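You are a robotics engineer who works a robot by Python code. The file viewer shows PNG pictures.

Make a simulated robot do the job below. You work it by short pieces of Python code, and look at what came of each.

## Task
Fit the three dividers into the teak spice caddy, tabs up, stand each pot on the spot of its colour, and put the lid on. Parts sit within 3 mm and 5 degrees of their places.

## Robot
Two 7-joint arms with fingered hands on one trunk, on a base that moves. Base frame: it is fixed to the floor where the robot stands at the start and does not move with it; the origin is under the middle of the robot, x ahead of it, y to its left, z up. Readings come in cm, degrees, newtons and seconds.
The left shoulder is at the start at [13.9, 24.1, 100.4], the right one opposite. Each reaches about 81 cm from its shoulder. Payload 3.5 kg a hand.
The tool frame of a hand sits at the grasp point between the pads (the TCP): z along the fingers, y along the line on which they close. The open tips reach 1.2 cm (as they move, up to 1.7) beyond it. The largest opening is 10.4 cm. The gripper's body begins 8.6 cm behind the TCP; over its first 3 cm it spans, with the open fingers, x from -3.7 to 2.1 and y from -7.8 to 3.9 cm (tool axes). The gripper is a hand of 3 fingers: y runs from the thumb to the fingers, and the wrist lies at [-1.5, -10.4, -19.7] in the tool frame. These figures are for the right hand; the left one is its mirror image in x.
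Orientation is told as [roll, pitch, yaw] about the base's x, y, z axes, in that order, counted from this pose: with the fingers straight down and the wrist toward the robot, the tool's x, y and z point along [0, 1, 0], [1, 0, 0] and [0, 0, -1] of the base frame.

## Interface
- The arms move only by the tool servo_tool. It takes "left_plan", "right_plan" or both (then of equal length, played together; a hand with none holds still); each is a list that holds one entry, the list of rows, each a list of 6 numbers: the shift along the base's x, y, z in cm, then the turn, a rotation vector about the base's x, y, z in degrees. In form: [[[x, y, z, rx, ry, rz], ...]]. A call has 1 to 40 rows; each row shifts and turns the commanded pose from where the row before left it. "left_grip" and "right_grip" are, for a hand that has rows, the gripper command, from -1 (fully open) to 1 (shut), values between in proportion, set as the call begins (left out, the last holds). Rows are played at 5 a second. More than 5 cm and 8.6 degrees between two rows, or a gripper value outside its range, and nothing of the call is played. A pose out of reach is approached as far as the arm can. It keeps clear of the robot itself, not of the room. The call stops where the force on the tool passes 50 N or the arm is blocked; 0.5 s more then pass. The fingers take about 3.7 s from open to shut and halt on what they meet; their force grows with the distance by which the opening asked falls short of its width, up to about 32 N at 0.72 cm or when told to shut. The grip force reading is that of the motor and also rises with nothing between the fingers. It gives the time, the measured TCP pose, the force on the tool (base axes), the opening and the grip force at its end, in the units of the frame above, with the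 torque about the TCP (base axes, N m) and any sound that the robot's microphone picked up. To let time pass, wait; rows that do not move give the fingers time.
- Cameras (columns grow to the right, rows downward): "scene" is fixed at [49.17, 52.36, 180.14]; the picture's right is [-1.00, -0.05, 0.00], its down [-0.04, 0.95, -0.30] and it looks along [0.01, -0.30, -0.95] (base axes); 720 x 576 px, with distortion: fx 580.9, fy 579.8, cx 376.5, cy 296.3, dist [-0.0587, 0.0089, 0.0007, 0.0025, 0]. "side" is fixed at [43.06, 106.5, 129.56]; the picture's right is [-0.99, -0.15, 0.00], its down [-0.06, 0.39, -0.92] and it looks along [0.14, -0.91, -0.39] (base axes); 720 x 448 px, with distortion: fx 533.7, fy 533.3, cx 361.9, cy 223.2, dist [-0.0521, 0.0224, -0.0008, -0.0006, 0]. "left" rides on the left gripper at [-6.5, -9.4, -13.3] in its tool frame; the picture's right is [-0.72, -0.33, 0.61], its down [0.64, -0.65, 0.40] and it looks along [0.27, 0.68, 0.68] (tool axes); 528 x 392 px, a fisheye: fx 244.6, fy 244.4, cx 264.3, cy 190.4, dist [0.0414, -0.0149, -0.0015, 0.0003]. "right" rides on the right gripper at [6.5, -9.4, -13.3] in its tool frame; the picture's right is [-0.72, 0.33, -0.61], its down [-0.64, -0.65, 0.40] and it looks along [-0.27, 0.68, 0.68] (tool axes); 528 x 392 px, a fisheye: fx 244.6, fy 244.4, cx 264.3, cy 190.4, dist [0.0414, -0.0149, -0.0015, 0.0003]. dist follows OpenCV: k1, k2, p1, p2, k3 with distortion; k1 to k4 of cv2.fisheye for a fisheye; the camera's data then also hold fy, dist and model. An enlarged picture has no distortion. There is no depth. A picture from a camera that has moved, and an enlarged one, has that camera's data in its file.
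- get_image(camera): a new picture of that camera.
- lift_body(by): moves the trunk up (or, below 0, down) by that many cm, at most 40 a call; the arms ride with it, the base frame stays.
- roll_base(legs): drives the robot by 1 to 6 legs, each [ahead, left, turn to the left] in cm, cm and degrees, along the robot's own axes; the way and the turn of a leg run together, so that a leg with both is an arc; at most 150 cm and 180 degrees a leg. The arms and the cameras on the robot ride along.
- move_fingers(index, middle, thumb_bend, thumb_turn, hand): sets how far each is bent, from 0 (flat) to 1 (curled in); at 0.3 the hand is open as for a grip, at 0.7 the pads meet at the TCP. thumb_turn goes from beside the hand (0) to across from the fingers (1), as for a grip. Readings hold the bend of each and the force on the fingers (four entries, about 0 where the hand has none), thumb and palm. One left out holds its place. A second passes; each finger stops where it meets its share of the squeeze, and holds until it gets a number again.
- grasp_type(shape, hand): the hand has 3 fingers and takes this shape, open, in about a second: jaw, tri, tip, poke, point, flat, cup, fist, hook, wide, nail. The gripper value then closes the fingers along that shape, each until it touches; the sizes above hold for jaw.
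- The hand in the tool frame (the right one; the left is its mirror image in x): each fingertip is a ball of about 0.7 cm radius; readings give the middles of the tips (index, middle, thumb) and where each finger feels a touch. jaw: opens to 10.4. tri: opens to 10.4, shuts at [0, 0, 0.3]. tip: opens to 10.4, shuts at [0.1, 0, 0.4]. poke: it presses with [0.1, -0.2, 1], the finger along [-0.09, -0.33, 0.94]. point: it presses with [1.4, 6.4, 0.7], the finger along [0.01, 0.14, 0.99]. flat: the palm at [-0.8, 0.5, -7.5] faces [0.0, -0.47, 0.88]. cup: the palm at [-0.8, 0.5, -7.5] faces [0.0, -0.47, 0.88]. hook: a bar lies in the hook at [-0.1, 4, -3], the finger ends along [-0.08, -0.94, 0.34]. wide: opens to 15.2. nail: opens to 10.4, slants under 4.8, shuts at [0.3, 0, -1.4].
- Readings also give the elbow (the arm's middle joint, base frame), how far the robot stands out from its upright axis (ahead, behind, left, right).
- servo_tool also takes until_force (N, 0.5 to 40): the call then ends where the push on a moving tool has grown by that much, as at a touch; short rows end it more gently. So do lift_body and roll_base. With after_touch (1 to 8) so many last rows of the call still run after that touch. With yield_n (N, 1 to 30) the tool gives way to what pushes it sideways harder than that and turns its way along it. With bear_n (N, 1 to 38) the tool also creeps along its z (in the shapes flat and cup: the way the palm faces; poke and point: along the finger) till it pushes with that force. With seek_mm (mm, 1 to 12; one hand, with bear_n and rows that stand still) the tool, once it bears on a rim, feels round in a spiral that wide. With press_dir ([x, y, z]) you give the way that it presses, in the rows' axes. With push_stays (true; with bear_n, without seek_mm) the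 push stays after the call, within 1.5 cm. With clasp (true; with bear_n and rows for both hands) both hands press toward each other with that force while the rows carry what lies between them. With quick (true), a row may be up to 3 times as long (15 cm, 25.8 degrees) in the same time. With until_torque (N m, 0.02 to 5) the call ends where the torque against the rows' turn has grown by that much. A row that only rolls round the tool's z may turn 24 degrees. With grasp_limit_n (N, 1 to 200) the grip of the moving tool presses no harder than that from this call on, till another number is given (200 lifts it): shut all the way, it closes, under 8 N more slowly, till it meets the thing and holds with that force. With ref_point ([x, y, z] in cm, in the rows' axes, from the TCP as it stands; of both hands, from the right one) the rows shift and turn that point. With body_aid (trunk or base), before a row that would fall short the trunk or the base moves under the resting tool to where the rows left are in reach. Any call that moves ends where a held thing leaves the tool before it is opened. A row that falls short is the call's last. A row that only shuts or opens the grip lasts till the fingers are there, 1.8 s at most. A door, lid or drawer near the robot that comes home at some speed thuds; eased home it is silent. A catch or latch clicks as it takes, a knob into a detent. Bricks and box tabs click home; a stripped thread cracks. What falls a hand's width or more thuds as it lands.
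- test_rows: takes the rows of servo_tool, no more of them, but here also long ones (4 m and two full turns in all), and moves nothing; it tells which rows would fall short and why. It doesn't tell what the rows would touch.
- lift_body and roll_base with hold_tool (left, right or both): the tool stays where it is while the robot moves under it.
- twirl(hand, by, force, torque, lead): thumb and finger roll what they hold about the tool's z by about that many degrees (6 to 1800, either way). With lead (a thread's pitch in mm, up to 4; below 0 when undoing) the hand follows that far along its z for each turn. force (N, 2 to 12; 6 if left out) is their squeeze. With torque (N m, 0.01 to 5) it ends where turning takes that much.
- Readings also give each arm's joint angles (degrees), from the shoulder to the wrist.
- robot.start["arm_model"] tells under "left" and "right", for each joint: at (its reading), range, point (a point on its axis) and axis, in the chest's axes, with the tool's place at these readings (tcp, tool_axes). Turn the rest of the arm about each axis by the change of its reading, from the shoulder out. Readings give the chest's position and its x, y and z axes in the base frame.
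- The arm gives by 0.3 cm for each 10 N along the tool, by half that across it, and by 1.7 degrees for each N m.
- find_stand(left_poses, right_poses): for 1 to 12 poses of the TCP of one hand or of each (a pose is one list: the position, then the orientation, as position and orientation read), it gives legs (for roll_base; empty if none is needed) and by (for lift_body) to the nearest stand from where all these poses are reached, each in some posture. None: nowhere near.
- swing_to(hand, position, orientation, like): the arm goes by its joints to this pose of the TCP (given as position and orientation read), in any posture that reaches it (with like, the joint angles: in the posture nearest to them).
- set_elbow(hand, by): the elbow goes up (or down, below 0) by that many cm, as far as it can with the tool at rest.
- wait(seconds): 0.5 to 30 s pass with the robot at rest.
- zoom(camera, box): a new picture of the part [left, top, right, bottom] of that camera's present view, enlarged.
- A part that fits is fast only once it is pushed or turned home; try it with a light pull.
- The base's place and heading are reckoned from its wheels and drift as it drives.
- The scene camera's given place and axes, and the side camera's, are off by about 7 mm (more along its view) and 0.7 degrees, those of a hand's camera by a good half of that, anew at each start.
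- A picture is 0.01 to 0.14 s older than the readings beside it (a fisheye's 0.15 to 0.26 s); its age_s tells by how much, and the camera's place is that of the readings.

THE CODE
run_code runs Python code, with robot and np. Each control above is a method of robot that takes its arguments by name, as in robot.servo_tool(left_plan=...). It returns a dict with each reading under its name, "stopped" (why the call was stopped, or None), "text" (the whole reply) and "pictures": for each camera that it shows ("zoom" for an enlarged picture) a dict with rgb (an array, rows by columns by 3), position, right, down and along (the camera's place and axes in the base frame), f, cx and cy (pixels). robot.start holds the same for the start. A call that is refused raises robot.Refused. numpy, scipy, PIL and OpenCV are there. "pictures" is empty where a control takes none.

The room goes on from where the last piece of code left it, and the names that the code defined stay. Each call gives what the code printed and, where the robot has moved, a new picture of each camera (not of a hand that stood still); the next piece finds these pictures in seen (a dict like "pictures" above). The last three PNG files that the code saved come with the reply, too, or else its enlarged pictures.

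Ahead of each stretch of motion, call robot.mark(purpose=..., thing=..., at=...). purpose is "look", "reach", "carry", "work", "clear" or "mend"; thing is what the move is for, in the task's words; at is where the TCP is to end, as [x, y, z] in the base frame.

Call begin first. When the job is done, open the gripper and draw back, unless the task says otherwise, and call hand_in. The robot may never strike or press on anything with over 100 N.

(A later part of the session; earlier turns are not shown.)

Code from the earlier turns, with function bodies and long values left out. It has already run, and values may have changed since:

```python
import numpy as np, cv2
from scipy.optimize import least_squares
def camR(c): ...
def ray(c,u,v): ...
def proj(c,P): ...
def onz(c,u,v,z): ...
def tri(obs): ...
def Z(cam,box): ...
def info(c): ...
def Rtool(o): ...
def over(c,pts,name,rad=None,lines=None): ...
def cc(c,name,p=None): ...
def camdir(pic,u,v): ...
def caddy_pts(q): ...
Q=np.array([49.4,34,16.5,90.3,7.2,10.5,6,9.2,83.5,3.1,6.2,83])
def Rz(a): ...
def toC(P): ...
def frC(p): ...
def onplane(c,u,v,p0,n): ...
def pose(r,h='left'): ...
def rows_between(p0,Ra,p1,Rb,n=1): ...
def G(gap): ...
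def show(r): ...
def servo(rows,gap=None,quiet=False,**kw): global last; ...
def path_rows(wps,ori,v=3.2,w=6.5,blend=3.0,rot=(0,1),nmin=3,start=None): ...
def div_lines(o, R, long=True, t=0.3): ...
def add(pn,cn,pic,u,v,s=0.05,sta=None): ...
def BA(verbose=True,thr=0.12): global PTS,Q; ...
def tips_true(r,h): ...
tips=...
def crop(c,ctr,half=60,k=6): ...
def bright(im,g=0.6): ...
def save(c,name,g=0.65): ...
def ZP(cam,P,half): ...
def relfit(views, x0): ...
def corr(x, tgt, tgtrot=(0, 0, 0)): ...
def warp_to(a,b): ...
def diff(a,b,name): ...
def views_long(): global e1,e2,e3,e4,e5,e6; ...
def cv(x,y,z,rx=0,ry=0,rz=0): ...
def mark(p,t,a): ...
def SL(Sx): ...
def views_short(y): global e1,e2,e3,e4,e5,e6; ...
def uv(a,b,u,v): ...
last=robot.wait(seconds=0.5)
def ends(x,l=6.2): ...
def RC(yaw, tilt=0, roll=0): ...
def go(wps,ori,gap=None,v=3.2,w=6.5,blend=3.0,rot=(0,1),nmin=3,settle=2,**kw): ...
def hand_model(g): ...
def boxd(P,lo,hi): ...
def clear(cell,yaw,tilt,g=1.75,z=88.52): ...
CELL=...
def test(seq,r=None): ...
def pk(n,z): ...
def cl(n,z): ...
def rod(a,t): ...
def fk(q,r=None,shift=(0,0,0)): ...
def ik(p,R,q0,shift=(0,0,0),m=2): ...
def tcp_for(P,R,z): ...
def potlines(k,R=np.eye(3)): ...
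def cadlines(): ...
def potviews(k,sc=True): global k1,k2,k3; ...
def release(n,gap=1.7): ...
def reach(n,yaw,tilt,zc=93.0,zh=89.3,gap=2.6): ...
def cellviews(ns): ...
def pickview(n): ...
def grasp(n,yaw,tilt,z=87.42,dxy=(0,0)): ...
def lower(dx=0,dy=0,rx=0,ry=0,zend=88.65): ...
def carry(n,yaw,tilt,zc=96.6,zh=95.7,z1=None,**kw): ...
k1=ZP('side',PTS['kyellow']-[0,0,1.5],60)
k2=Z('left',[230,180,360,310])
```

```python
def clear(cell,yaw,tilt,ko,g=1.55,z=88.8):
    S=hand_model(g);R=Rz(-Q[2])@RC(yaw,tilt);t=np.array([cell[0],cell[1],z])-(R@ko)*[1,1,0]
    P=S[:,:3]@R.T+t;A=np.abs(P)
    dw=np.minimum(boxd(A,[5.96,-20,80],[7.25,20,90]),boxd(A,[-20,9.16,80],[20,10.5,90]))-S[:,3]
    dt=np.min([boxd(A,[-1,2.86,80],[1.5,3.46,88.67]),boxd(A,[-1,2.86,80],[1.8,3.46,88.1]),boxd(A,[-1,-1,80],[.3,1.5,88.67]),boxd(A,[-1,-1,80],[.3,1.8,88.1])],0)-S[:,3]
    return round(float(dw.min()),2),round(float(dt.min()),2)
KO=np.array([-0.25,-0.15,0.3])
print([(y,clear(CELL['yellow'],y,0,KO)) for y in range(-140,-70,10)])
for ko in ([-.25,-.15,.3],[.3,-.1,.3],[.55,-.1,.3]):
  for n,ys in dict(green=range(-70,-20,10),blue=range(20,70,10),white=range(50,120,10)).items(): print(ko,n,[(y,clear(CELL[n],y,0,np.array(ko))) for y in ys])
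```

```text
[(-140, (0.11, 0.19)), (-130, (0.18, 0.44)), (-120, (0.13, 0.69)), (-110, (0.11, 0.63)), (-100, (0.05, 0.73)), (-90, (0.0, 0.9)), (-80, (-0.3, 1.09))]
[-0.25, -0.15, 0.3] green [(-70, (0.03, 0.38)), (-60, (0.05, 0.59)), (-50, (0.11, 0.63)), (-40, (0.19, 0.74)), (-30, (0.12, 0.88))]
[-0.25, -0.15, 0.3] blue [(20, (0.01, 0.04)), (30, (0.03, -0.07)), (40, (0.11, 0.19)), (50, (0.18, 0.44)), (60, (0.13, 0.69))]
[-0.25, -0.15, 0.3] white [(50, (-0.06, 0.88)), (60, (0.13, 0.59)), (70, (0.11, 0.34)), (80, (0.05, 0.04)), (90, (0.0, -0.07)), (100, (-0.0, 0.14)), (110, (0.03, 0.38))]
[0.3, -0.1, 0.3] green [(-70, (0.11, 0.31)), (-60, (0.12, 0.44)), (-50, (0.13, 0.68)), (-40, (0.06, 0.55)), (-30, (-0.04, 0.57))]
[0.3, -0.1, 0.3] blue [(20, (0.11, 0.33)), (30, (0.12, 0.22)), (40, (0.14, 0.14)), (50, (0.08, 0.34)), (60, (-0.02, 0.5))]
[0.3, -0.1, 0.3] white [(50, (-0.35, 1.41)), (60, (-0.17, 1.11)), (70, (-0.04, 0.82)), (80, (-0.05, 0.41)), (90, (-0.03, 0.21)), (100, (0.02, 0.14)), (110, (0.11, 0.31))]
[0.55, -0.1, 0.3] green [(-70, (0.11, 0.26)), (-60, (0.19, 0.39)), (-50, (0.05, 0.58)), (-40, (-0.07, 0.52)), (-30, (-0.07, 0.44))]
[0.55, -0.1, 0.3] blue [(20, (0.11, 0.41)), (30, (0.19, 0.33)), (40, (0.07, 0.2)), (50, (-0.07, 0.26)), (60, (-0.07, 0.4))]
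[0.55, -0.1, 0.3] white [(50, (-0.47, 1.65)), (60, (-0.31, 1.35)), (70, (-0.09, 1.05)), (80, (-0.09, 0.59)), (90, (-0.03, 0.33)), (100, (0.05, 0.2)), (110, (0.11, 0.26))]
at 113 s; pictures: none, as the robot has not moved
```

```python
carry('yellow',-115,0,z1=94.3)
```

```text
t 117.4 stopped: None
  position [50.39, 40.31, 95.61]
  orientation [0.0, 0.5, -98.0]
  wrist_force [-0.8, -0.4, -1.4]
  wrist_torque [-0.01, 0.0, 0.02]
  finger_gap 0.42
  finger_force 7.7
  fingertips [[-0.64, 0.92, 0.55], [1.12, 0.34, 0.24], [0.13, -1.41, 0.26]]
  finger forces [7.9, 0.9, 0.0, 0.1, 8.2, 0.0]
  joint angles [-27.9, 114.9, 57.8, 74.6, 141.4, -100.2, -84.6]
  elbow [26.09, 50.95, 109.19]
 + left_mean force [0.57, -0.01, -0.75]
 + left_touch [[-0.38, 0.53, 0.37], [0.46, 0.14, 0.15], [-0.04, -0.84, 0.28]]
 + right_mean force [-0.05, -0.03, -0.32]
 + left joints allow a turn about the tool's z of [60.0, -250.0]
target [50.41 40.5  95.7 ]
at 117 s; pictures: scene, left, side, a.png, b.png, c.png
```

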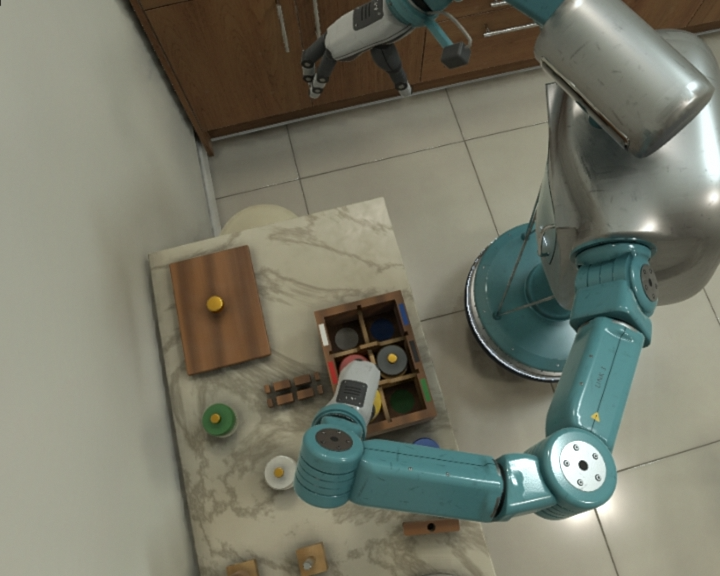

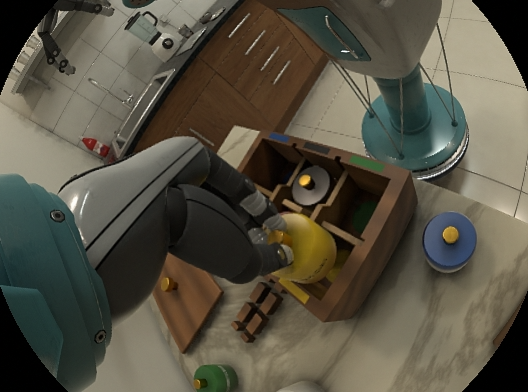

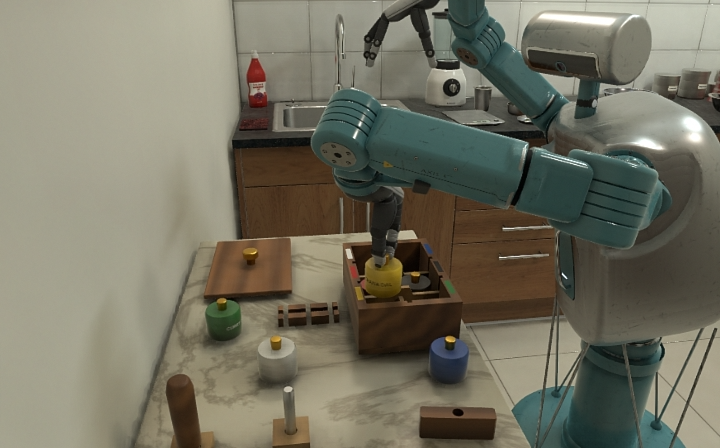

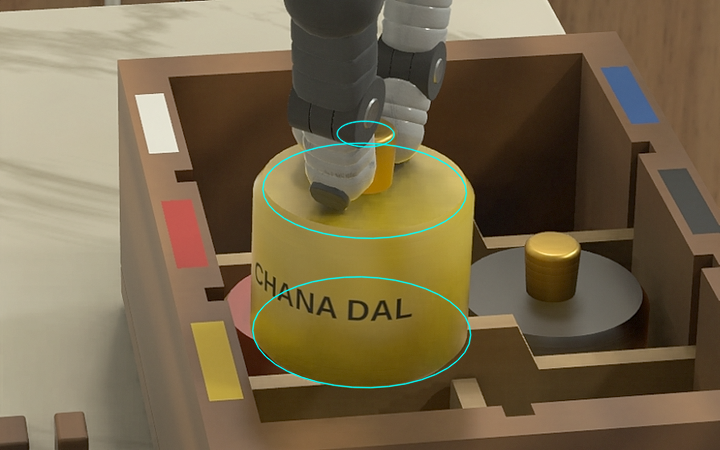

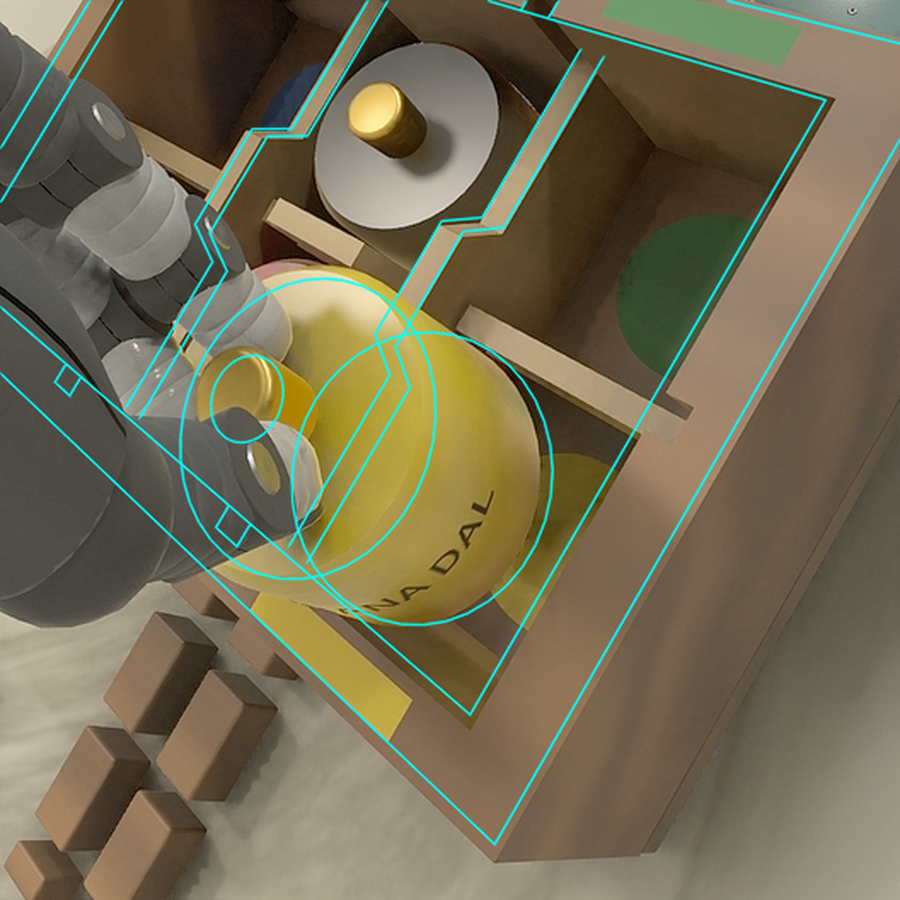

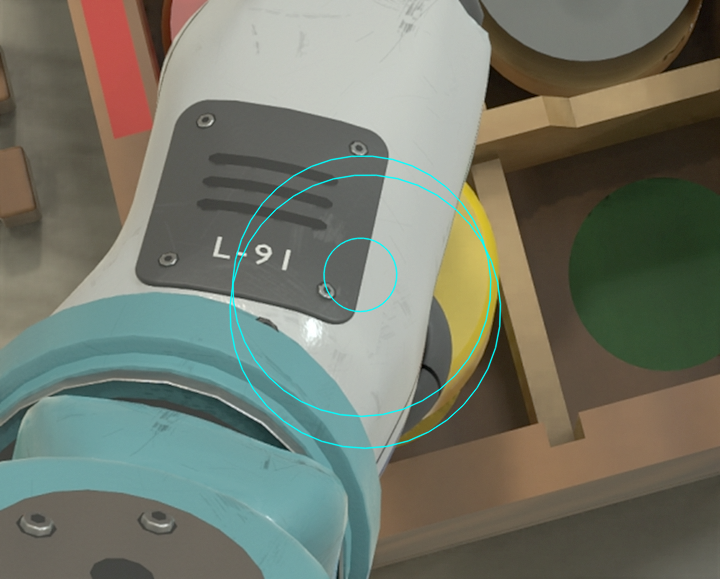

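```python
lower(0.07,0.34,-0.95,0.3,zend=88.8)
potviews(cl('yellow',88.92))
```

```text
t 121.8 stopped: stopped in row 19 (left hand): the force on the tool changed by as much as was asked; the commanded pose now lies on the row's line, as far along as the tool got
  position [50.3, 40.84, 88.77]
  orientation [-0.1, -0.5, -97.9]
  wrist_force [0.7, 0.1, 0.3]
  wrist_torque [0.01, 0.01, 0.02]
  finger_gap 0.42
  finger_force 8.4
  fingertips [[-0.64, 0.92, 0.55], [1.12, 0.34, 0.24], [0.13, -1.41, 0.26]]
  finger forces [8.9, 0.9, 0.1, 0.1, 8.4, 0.1]
  joint angles [-33.7, 111.2, 54.8, 78.7, 139.8, -92.6, -90.1]
  elbow [25.4, 51.21, 106.82]
 + left_touch [[-0.43, 0.47, 0.51], [0.51, 0.23, 0.23], [-0.08, -0.82, 0.28]]
 + left joints allow a turn about the tool's z of [90.0, -250.0]
 + stopped in row 19 (left hand) the force on the tool changed by as much as was asked; the commanded pose now lies on the row's line, as far along as the tool got
[ 3.31  6.44 88.77]
at 122 s; pictures: scene, left, side, a.png, b.png, c.png
```

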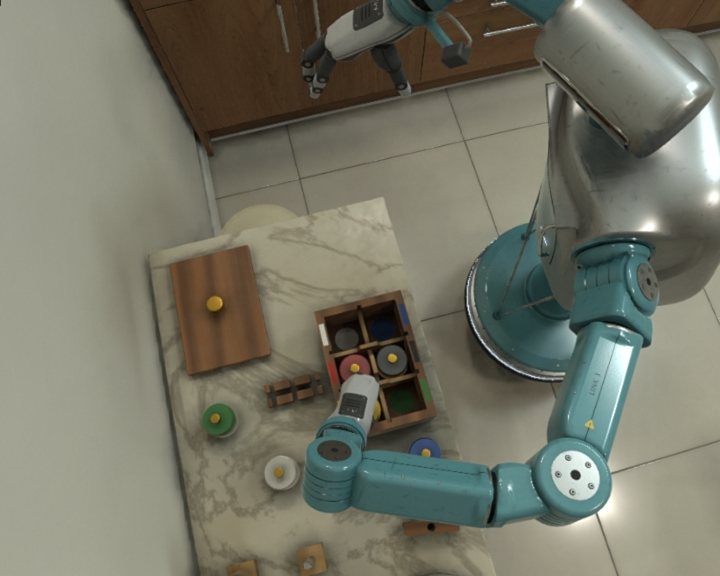

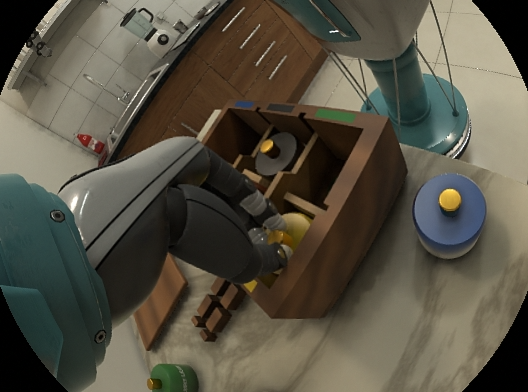

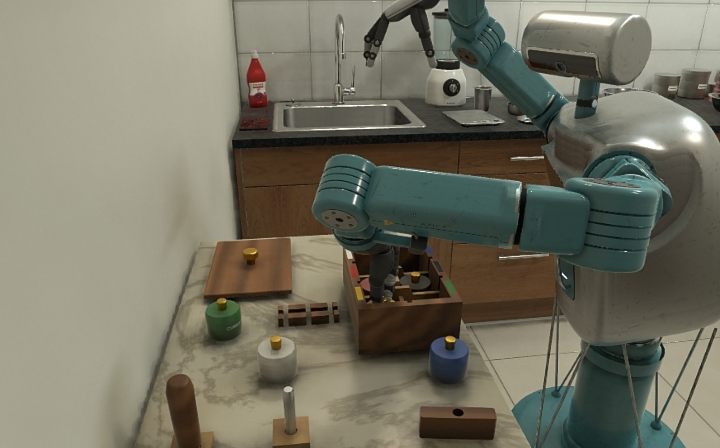

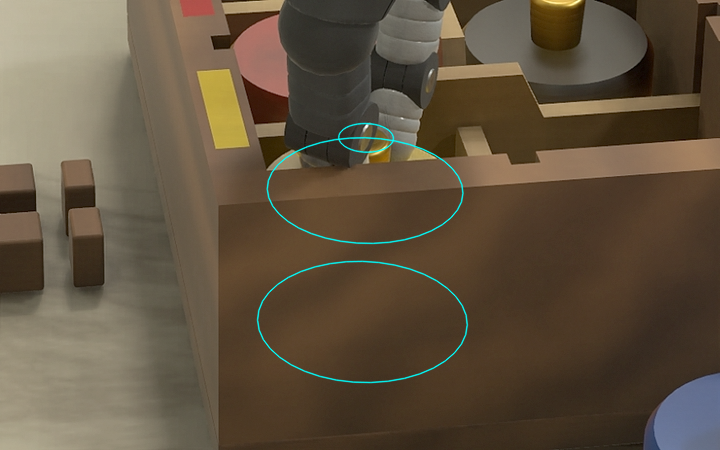

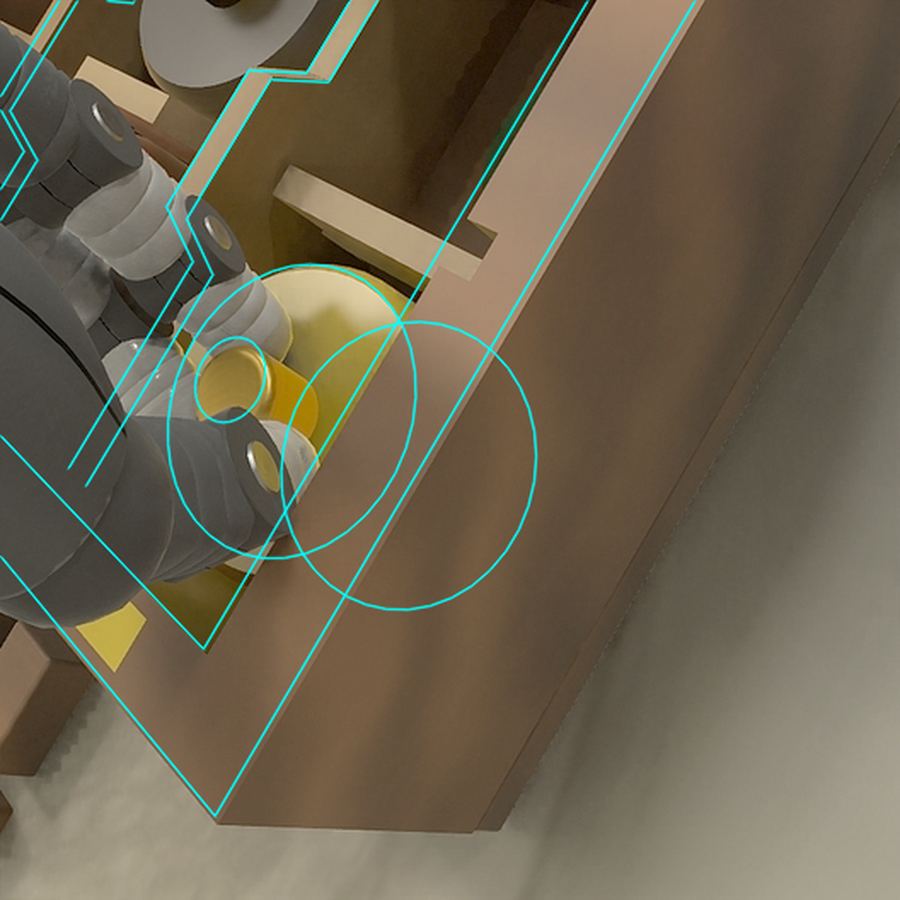

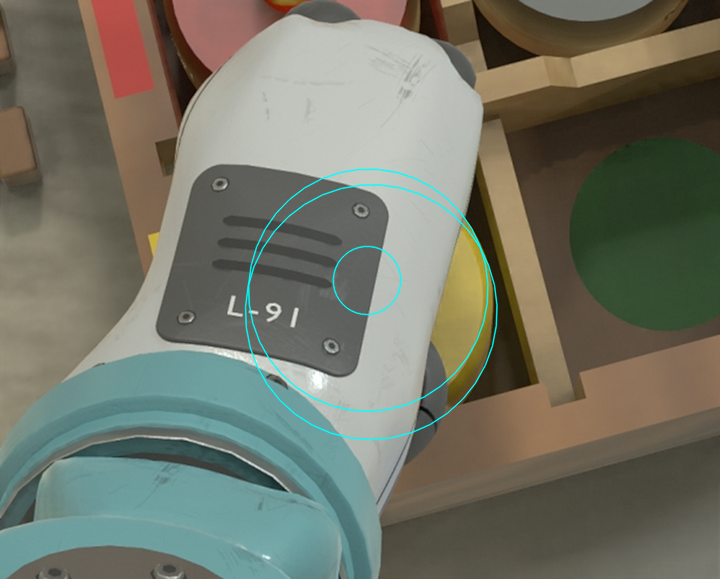

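```python
def release(n,gap=1.6):
    p=pose(last)[0];mark('clear',n+' pot',[p[0],p[1],p[2]+2.2]);servo([[0]*6]*4+[[0,0,z,0,0,0] for z in(.3,.8,1.1)],gap=gap)
release('yellow')
KO=np.array([0.15,-0.1,0.3])
test([(pose(last)[0]+[0,0,2],RC(-115,0)),(pk('green',92.3),RC(-20,1)),(pk('green',87.4),RC(-20,1)),(pk('green',94.3),RC(-20,1)),(cl('green',96.5),RC(-53,0)),(cl('green',88.7),RC(-53,0))])
```

```text
t 124.6 stopped: None
  position [50.19, 40.94, 91.12]
  orientation [0.0, -0.5, -97.9]
  wrist_force [0.0, -0.7, 0.4]
  wrist_torque [0.06, 0.0, -0.01]
  finger_gap 1.51
  finger_force 0.0
  fingertips [[-0.56, 1.5, 0.53], [1.09, 1.02, 0.28], [0.01, -2.27, 0.39]]
  finger forces [0.0, 0.0, 0.0, 0.1, 0.4, 0.0]
  joint angles [-31.5, 112.0, 55.5, 77.1, 140.5, -95.6, -88.8]
  elbow [25.41, 50.93, 107.62]
 + left_touch [None, None, [-0.42, -2.76, 1.13]]
 + left joints allow a turn about the tool's z of [80.0, -260.0]
every row is in reach
at 125 s; pictures: scene, left, side
```

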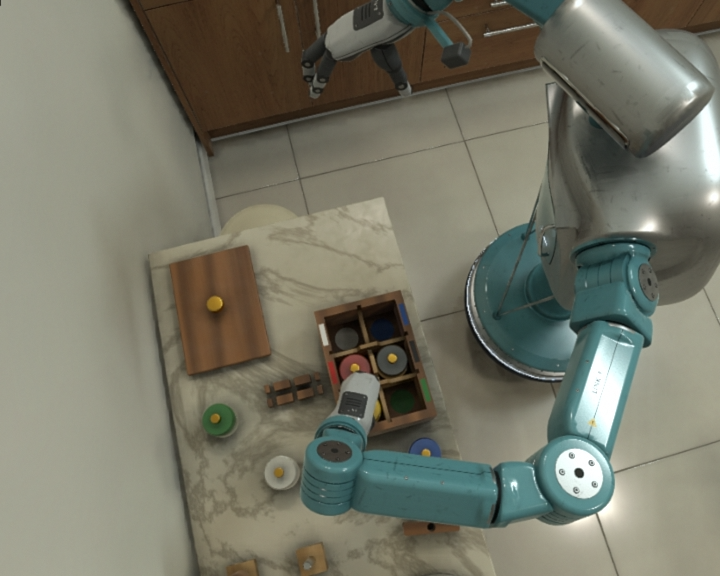

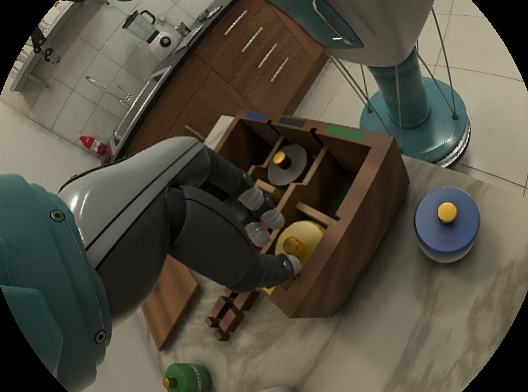

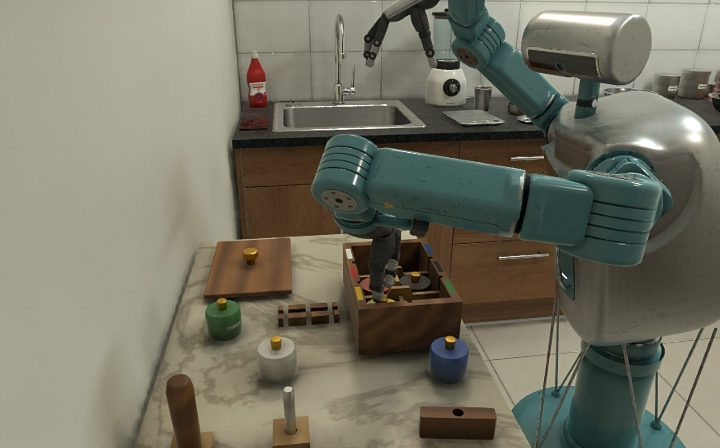

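```python
reach('green',-20,1);pickview('green');cellviews(['black','red','yellow'])
k1=ZP('side',PTS['kgreen'],60);over(cc(k1,'side'),tips(last,'left'),'a.png',.7,potlines(PTS['kgreen']))
```

```text
t 129.3 stopped: None
  position [74.04, 42.93, 89.26]
  orientation [-0.1, 0.6, -3.4]
  wrist_force [-1.1, 0.0, -0.6]
  wrist_torque [0.05, 0.02, 0.02]
  finger_gap 2.66
  finger_force 0.0
  fingertips [[-0.57, 1.99, 0.31], [1.04, 1.93, 0.45], [-0.07, -2.11, 0.32]]
  finger forces [0.0, 0.0, 0.0, 0.0, 0.0, 0.0]
  joint angles [-41.1, 139.6, 41.6, 50.5, 128.6, -47.9, -6.1]
  elbow [35.56, 41.94, 110.55]
 + left_mean force [-0.13, 0.22, -0.04]
 + right_mean force [-0.18, -0.23, 0.37]
 + left joints allow a turn about the tool's z of [20.0, -60.0]
target [73.91 43.12 89.3 ]
at 129 s; pictures: scene, left, side, b.png, c.png, a.png
```

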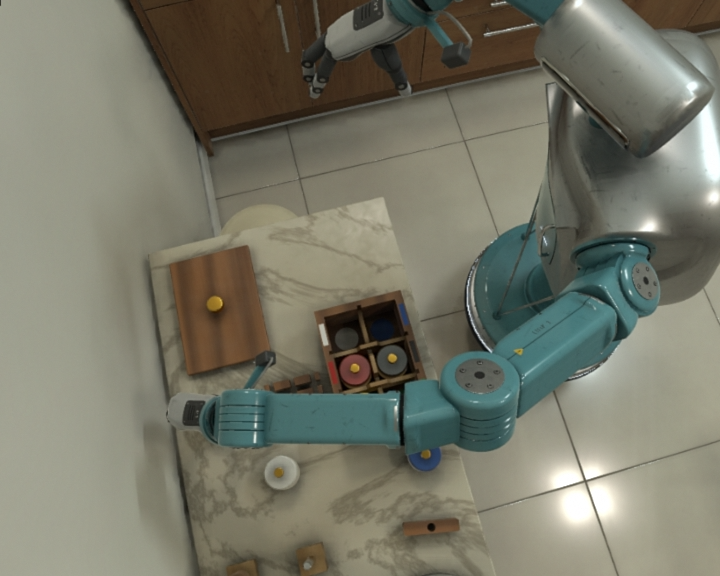

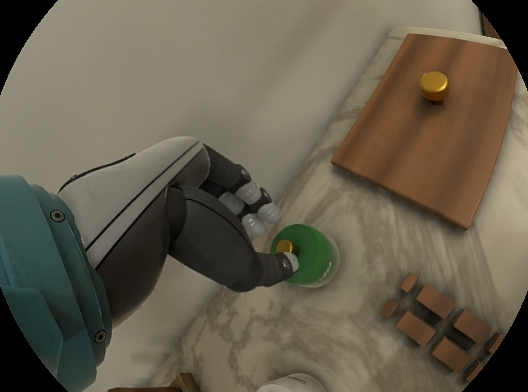

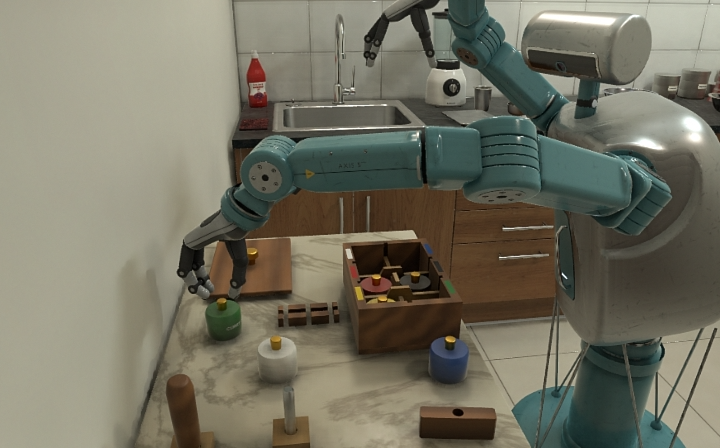

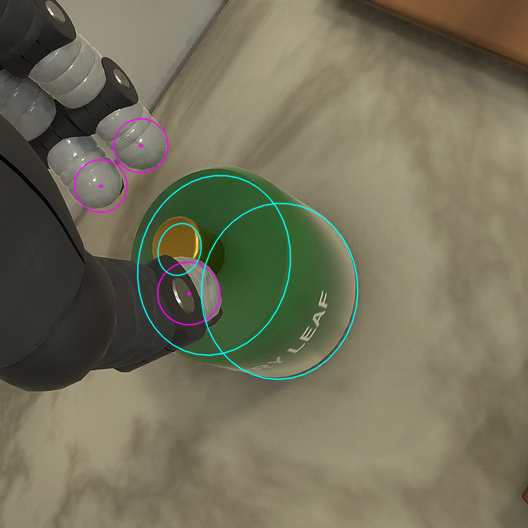

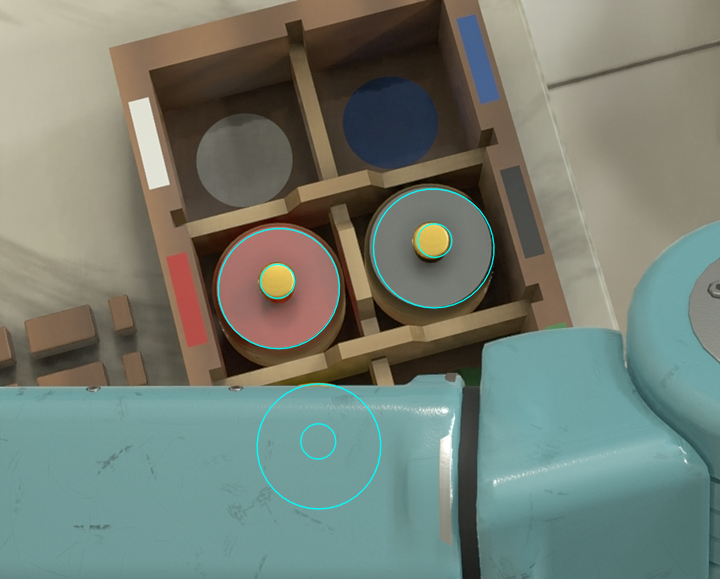

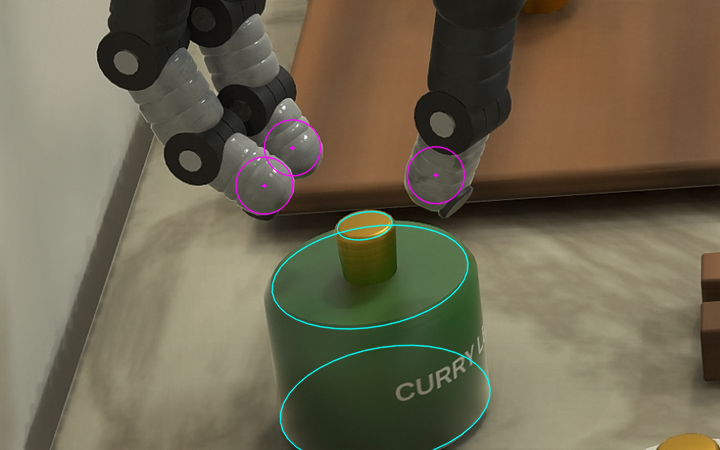

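```python
def grasp2(n,u,v,z=87.42,gain=0.6):
    p,R=pose(last);k=onz(cc(k2v,'left'),u,v,87.66);print('knob by hand camera',k,'model',PTS['k'+n]);k=(k+PTS['k'+n])/2
    d=(tcp_for(k,R,z)-p)*[gain,gain,1];print(d)
    servo([np.r_[d*f,0,0,0] for f in(.3,.45,.25)],quiet=True);r=servo([[0]*6]*5,gap=0,grasp_limit_n=8)
    f=np.array(r['left_finger forces']);return f[4]>3 and min(f[:2])>0.5
k2v=Z('left',[230,170,380,320])
ok=grasp2('green',176,241);print(ok)
def knob_in_hand():
    T=np.array(last['left_fingertips'])[:,:2];s=least_squares(lambda c:np.linalg.norm(T-c[:2],axis=1)-c[2]+0.02*np.array(last['left_finger forces'])[[0,1,4]],[0,0,1.3]);return np.r_[s.x[:2],0.3]
print(knob_in_hand())
k2=Z('left',[230,180,360,310]);save(k2,'c.png',.8)
```

```text
knob by hand camera [74.03 43.23 87.66] model [73.81 43.27 87.66]
[-0.02  0.1  -1.84]
t 132.6 stopped: None
  position [74.03, 43.05, 87.47]
  orientation [0.0, 0.6, -3.3]
  wrist_force [0.0, -0.3, 1.2]
  wrist_torque [-0.01, -0.02, 0.0]
  finger_gap 0.6
  finger_force 5.1
  fingertips [[-0.67, 0.82, 0.44], [1.12, 0.8, 0.41], [0.01, -1.38, 0.33]]
  finger forces [3.2, 3.2, 0.1, 0.0, 4.7, 0.1]
  joint angles [-42.5, 138.9, 41.4, 51.8, 128.1, -45.6, -5.8]
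  elbow [36.3, 42.44, 109.55]
 + left_mean force [-0.02, 0.0, 0.41]
 + left_touch [[-0.17, 0.44, 0.32], [0.61, 0.43, 0.56], [0.03, -0.83, 0.27]]
 + right_mean force [-0.05, -0.12, 0.06]
 + left joints allow a turn about the tool's z of [20.0, -60.0]
True
[ 0.21 -0.13  0.3 ]
at 133 s; pictures: scene, left, side, c.png
```

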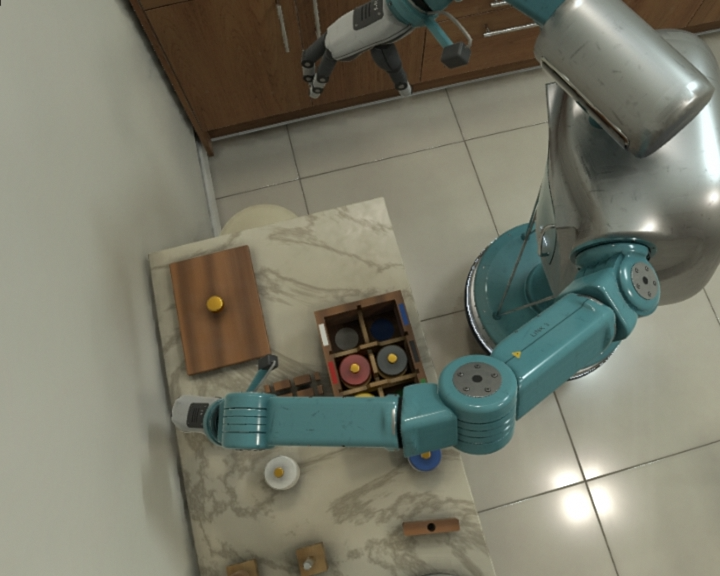

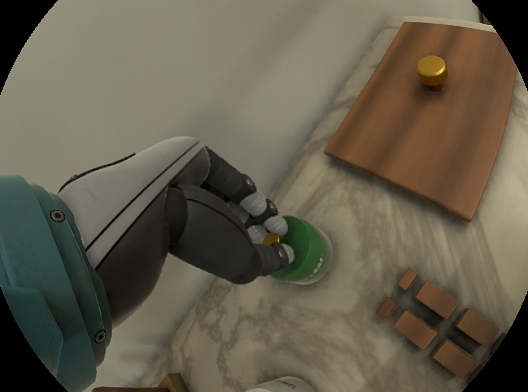

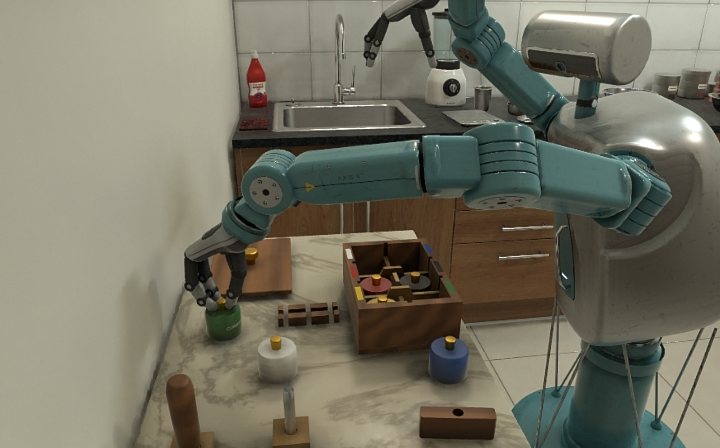

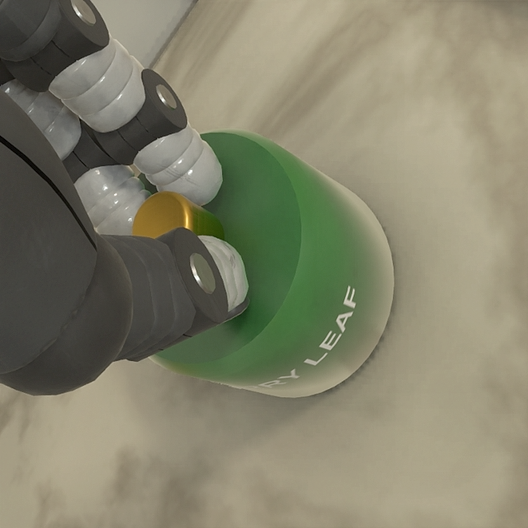

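```python
KO=np.array([0.24,-0.13,0.3]);carry('green',-53,0.5,z1=94.8)
```

```text
t 136.5 stopped: None
  position [44.0, 38.76, 95.66]
  orientation [0.4, 0.7, -36.2]
  wrist_force [0.3, 0.7, -0.1]
  wrist_torque [-0.01, 0.03, 0.0]
  finger_gap 0.54
  finger_force 8.2
  fingertips [[-0.67, 0.82, 0.44], [1.12, 0.8, 0.41], [0.04, -1.3, 0.23]]
  finger forces [4.0, 4.5, 0.0, 0.1, 6.9, 0.0]
  joint angles [17.8, 83.2, 39.5, 117.6, 106.6, -90.3, -5.8]
  elbow [16.0, 54.25, 98.31]
 + left_mean force [-0.46, 0.12, -0.8]
 + left_touch [[-0.33, 0.39, 0.34], [0.75, 0.37, 0.44], [0.04, -0.79, 0.34]]
 + right_mean force [-0.05, -0.35, 0.1]
 + left joints allow a turn about the tool's z of [160.0, -180.0]
target [44.11 38.6  95.7 ]
at 137 s; pictures: scene, left, side, a.png, b.png, c.png
```

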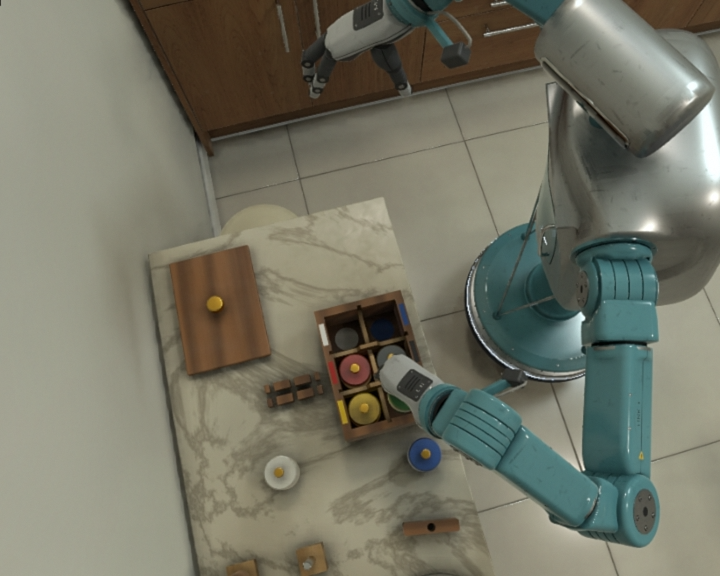

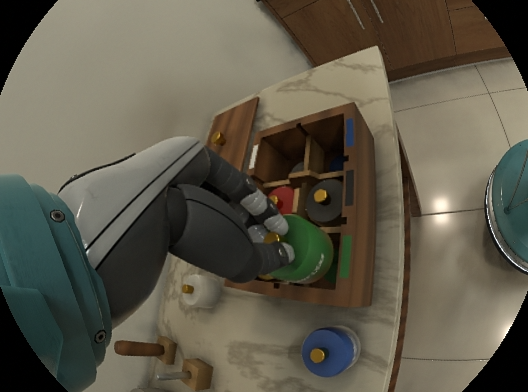

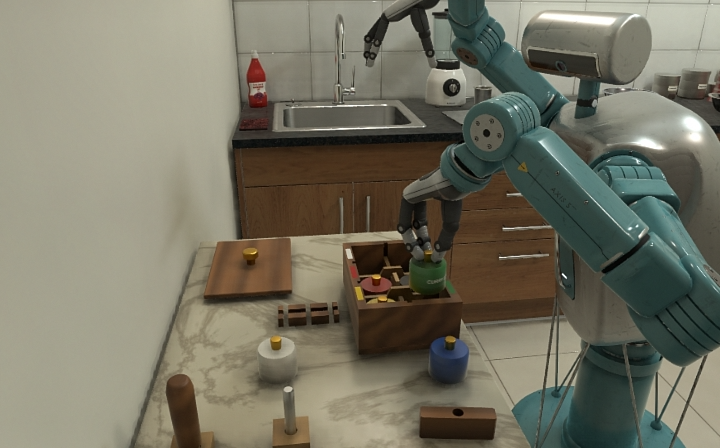

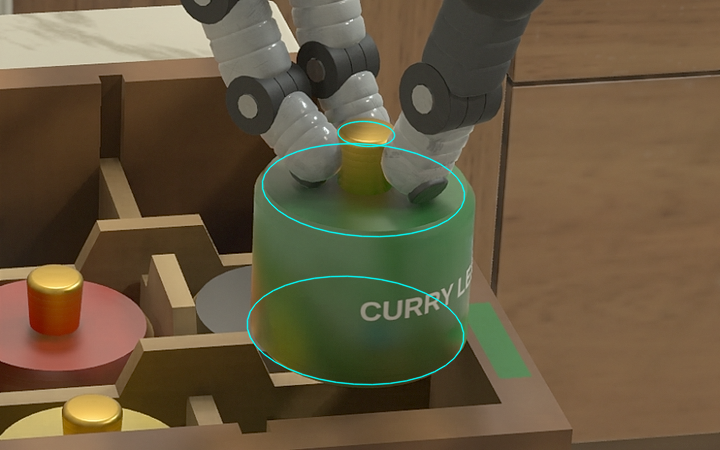

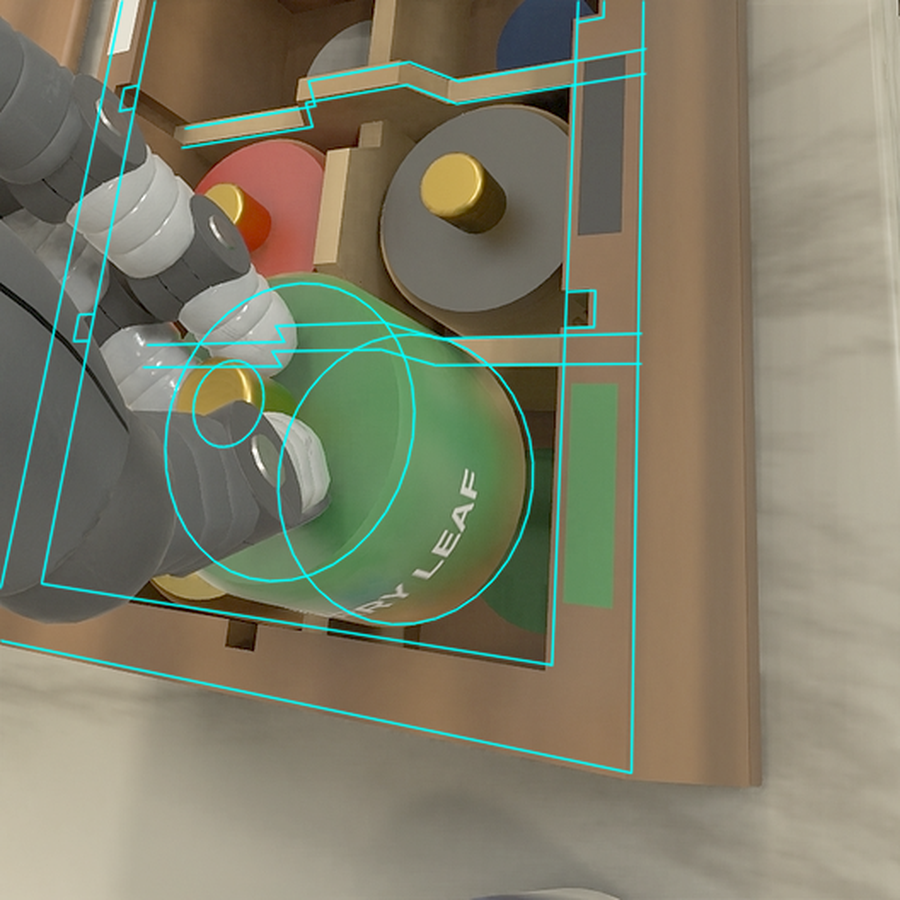

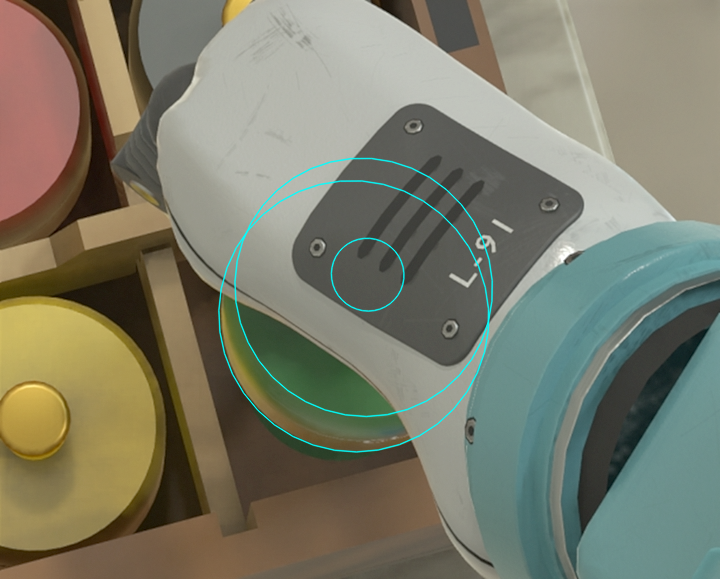

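```python
lower(0.03,0.0,0,0,zend=88.75)
potviews(cl('green',88.92))
```

```text
t 140.9 stopped: stopped in row 19 (left hand): the force on the tool changed by as much as was asked; the commanded pose now lies on the row's line, as far along as the tool got
  position [44.19, 38.64, 88.69]
  orientation [0.4, 0.8, -36.1]
  wrist_force [-0.6, -0.6, 0.1]
  wrist_torque [0.04, 0.0, -0.01]
  finger_gap 0.54
  finger_force 7.8
  fingertips [[-0.58, 0.72, 0.44], [1.12, 0.8, 0.41], [0.04, -1.3, 0.23]]
  finger forces [4.0, 4.8, 0.0, 0.0, 7.3, 0.0]
  joint angles [13.0, 71.4, 38.3, 123.6, 96.2, -90.1, -8.1]
  elbow [15.3, 53.32, 92.29]
 + left_touch [[-0.34, 0.41, 0.35], [0.76, 0.46, 0.43], [0.06, -0.77, 0.27]]
 + left joints allow a turn about the tool's z of [170.0, -180.0]
 + stopped in row 19 (left hand) the force on the tool changed by as much as was asked; the commanded pose now lies on the row's line, as far along as the tool got
[-3.18  6.09 88.69]
at 141 s; pictures: scene, left, side, a.png, b.png, c.png
```

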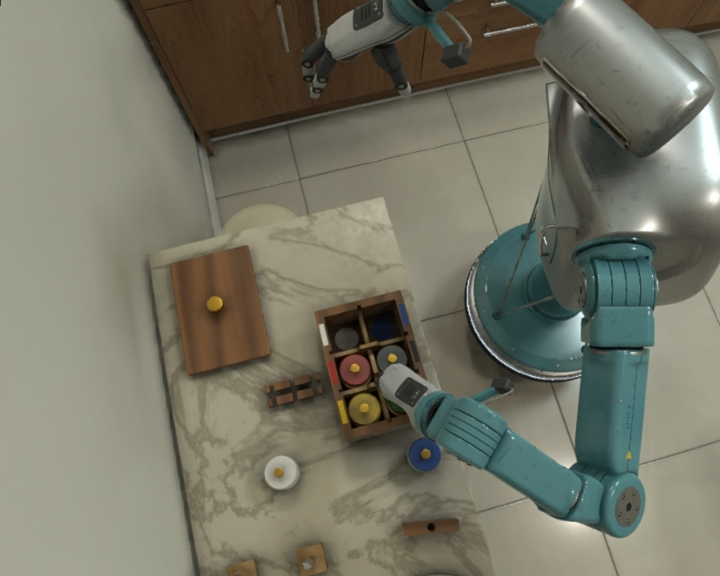

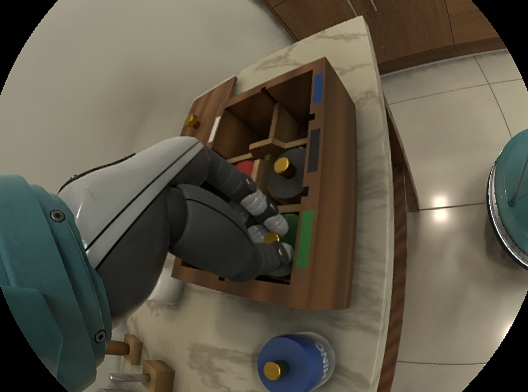

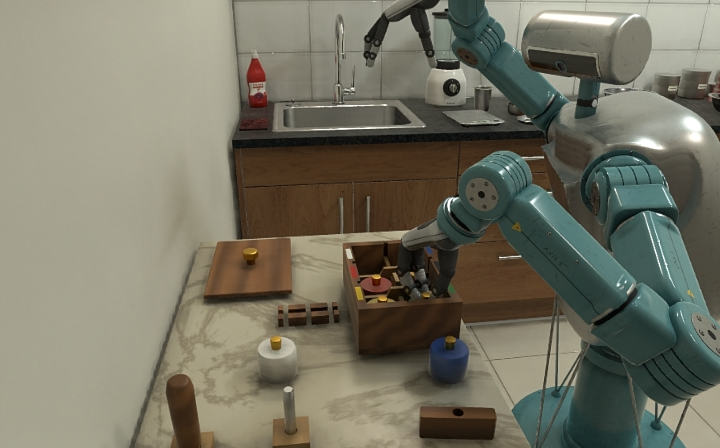

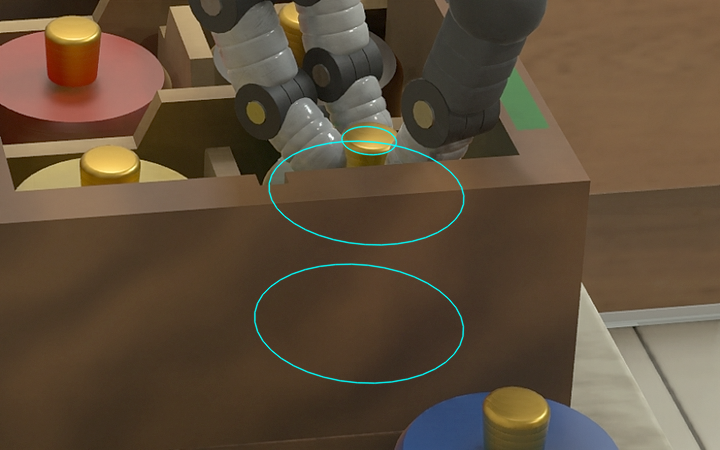

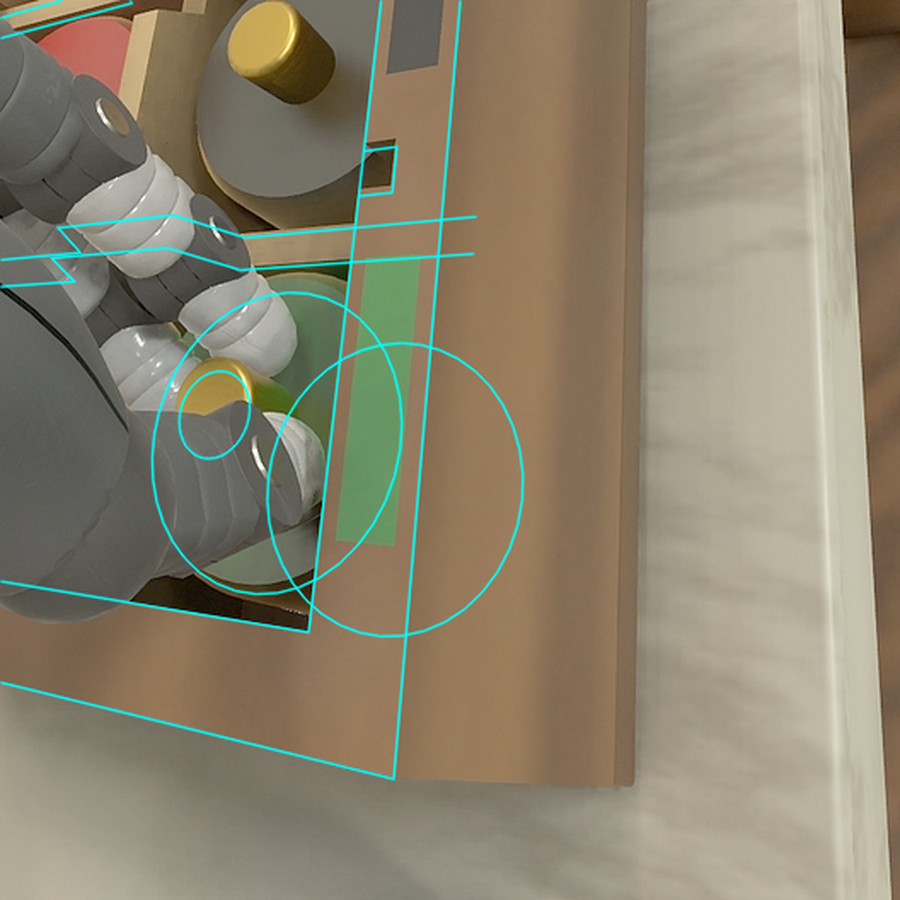

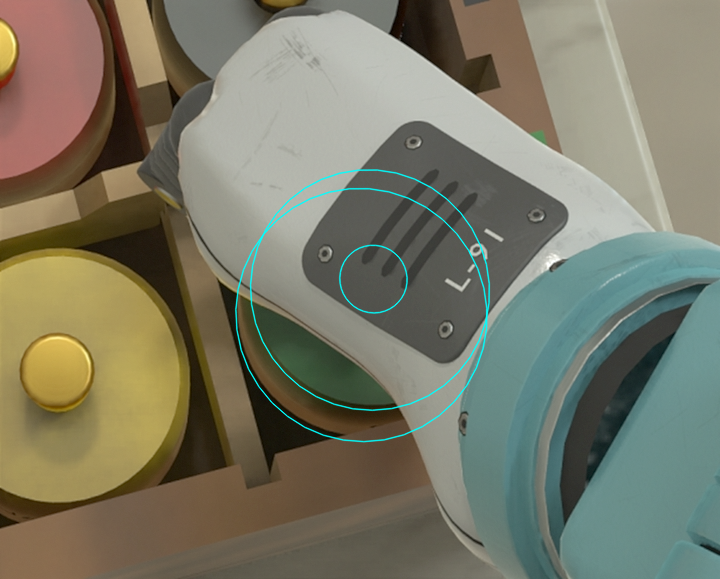

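```python
def release(n,gap=1.55,sh=0.2):
    p,R=pose(last);mark('clear',n+' pot',[p[0],p[1],p[2]+2.2]);y=R[:,1]*[1,1,0]
    servo([[0]*6]*2+[np.r_[y*sh/2,0,0,0]]*2+[[0,0,z,0,0,0] for z in(.3,.8,1.1)],gap=gap)
release('green')
KO=np.array([0.17,-0.1,0.3])
for y in (-30,0):
    test([(pose(last)[0]+[0,0,2],RC(-53,0)),(pk('blue',92.3),RC(y,1)),(pk('blue',87.4),RC(y,1)),(pk('blue',96.5),RC(y,1)),(cl('blue',96.5),RC(30,0)),(cl('blue',88.7),RC(30,0))])
t=robot.test_rows(left_plan=[[[0,0,1,0,0,0]]]);print(t.keys())
```

```text
t 143.6 stopped: None
  position [44.29, 38.71, 91.01]
  orientation [0.4, 0.8, -36.1]
  wrist_force [0.2, 0.9, -0.5]
  wrist_torque [-0.01, 0.04, -0.01]
  finger_gap 1.49
  finger_force 0.0
  fingertips [[-0.66, 1.43, 0.42], [1.12, 1.43, 0.39], [0.09, -1.59, 0.33]]
  finger forces [0.0, 0.1, 0.0, 0.0, 0.1, 0.0]
  joint angles [15.4, 75.6, 37.7, 121.6, 99.5, -89.8, -7.1]
  elbow [15.96, 53.7, 94.41]
 + left joints allow a turn about the tool's z of [170.0, -180.0]
every row is in reach
every row is in reach
dict_keys(['stopped', 'text', 'every row is in reach', 'left fingertips at the last pose, as now bent (base frame)', 'pictures'])
at 144 s; pictures: scene, left, side
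```

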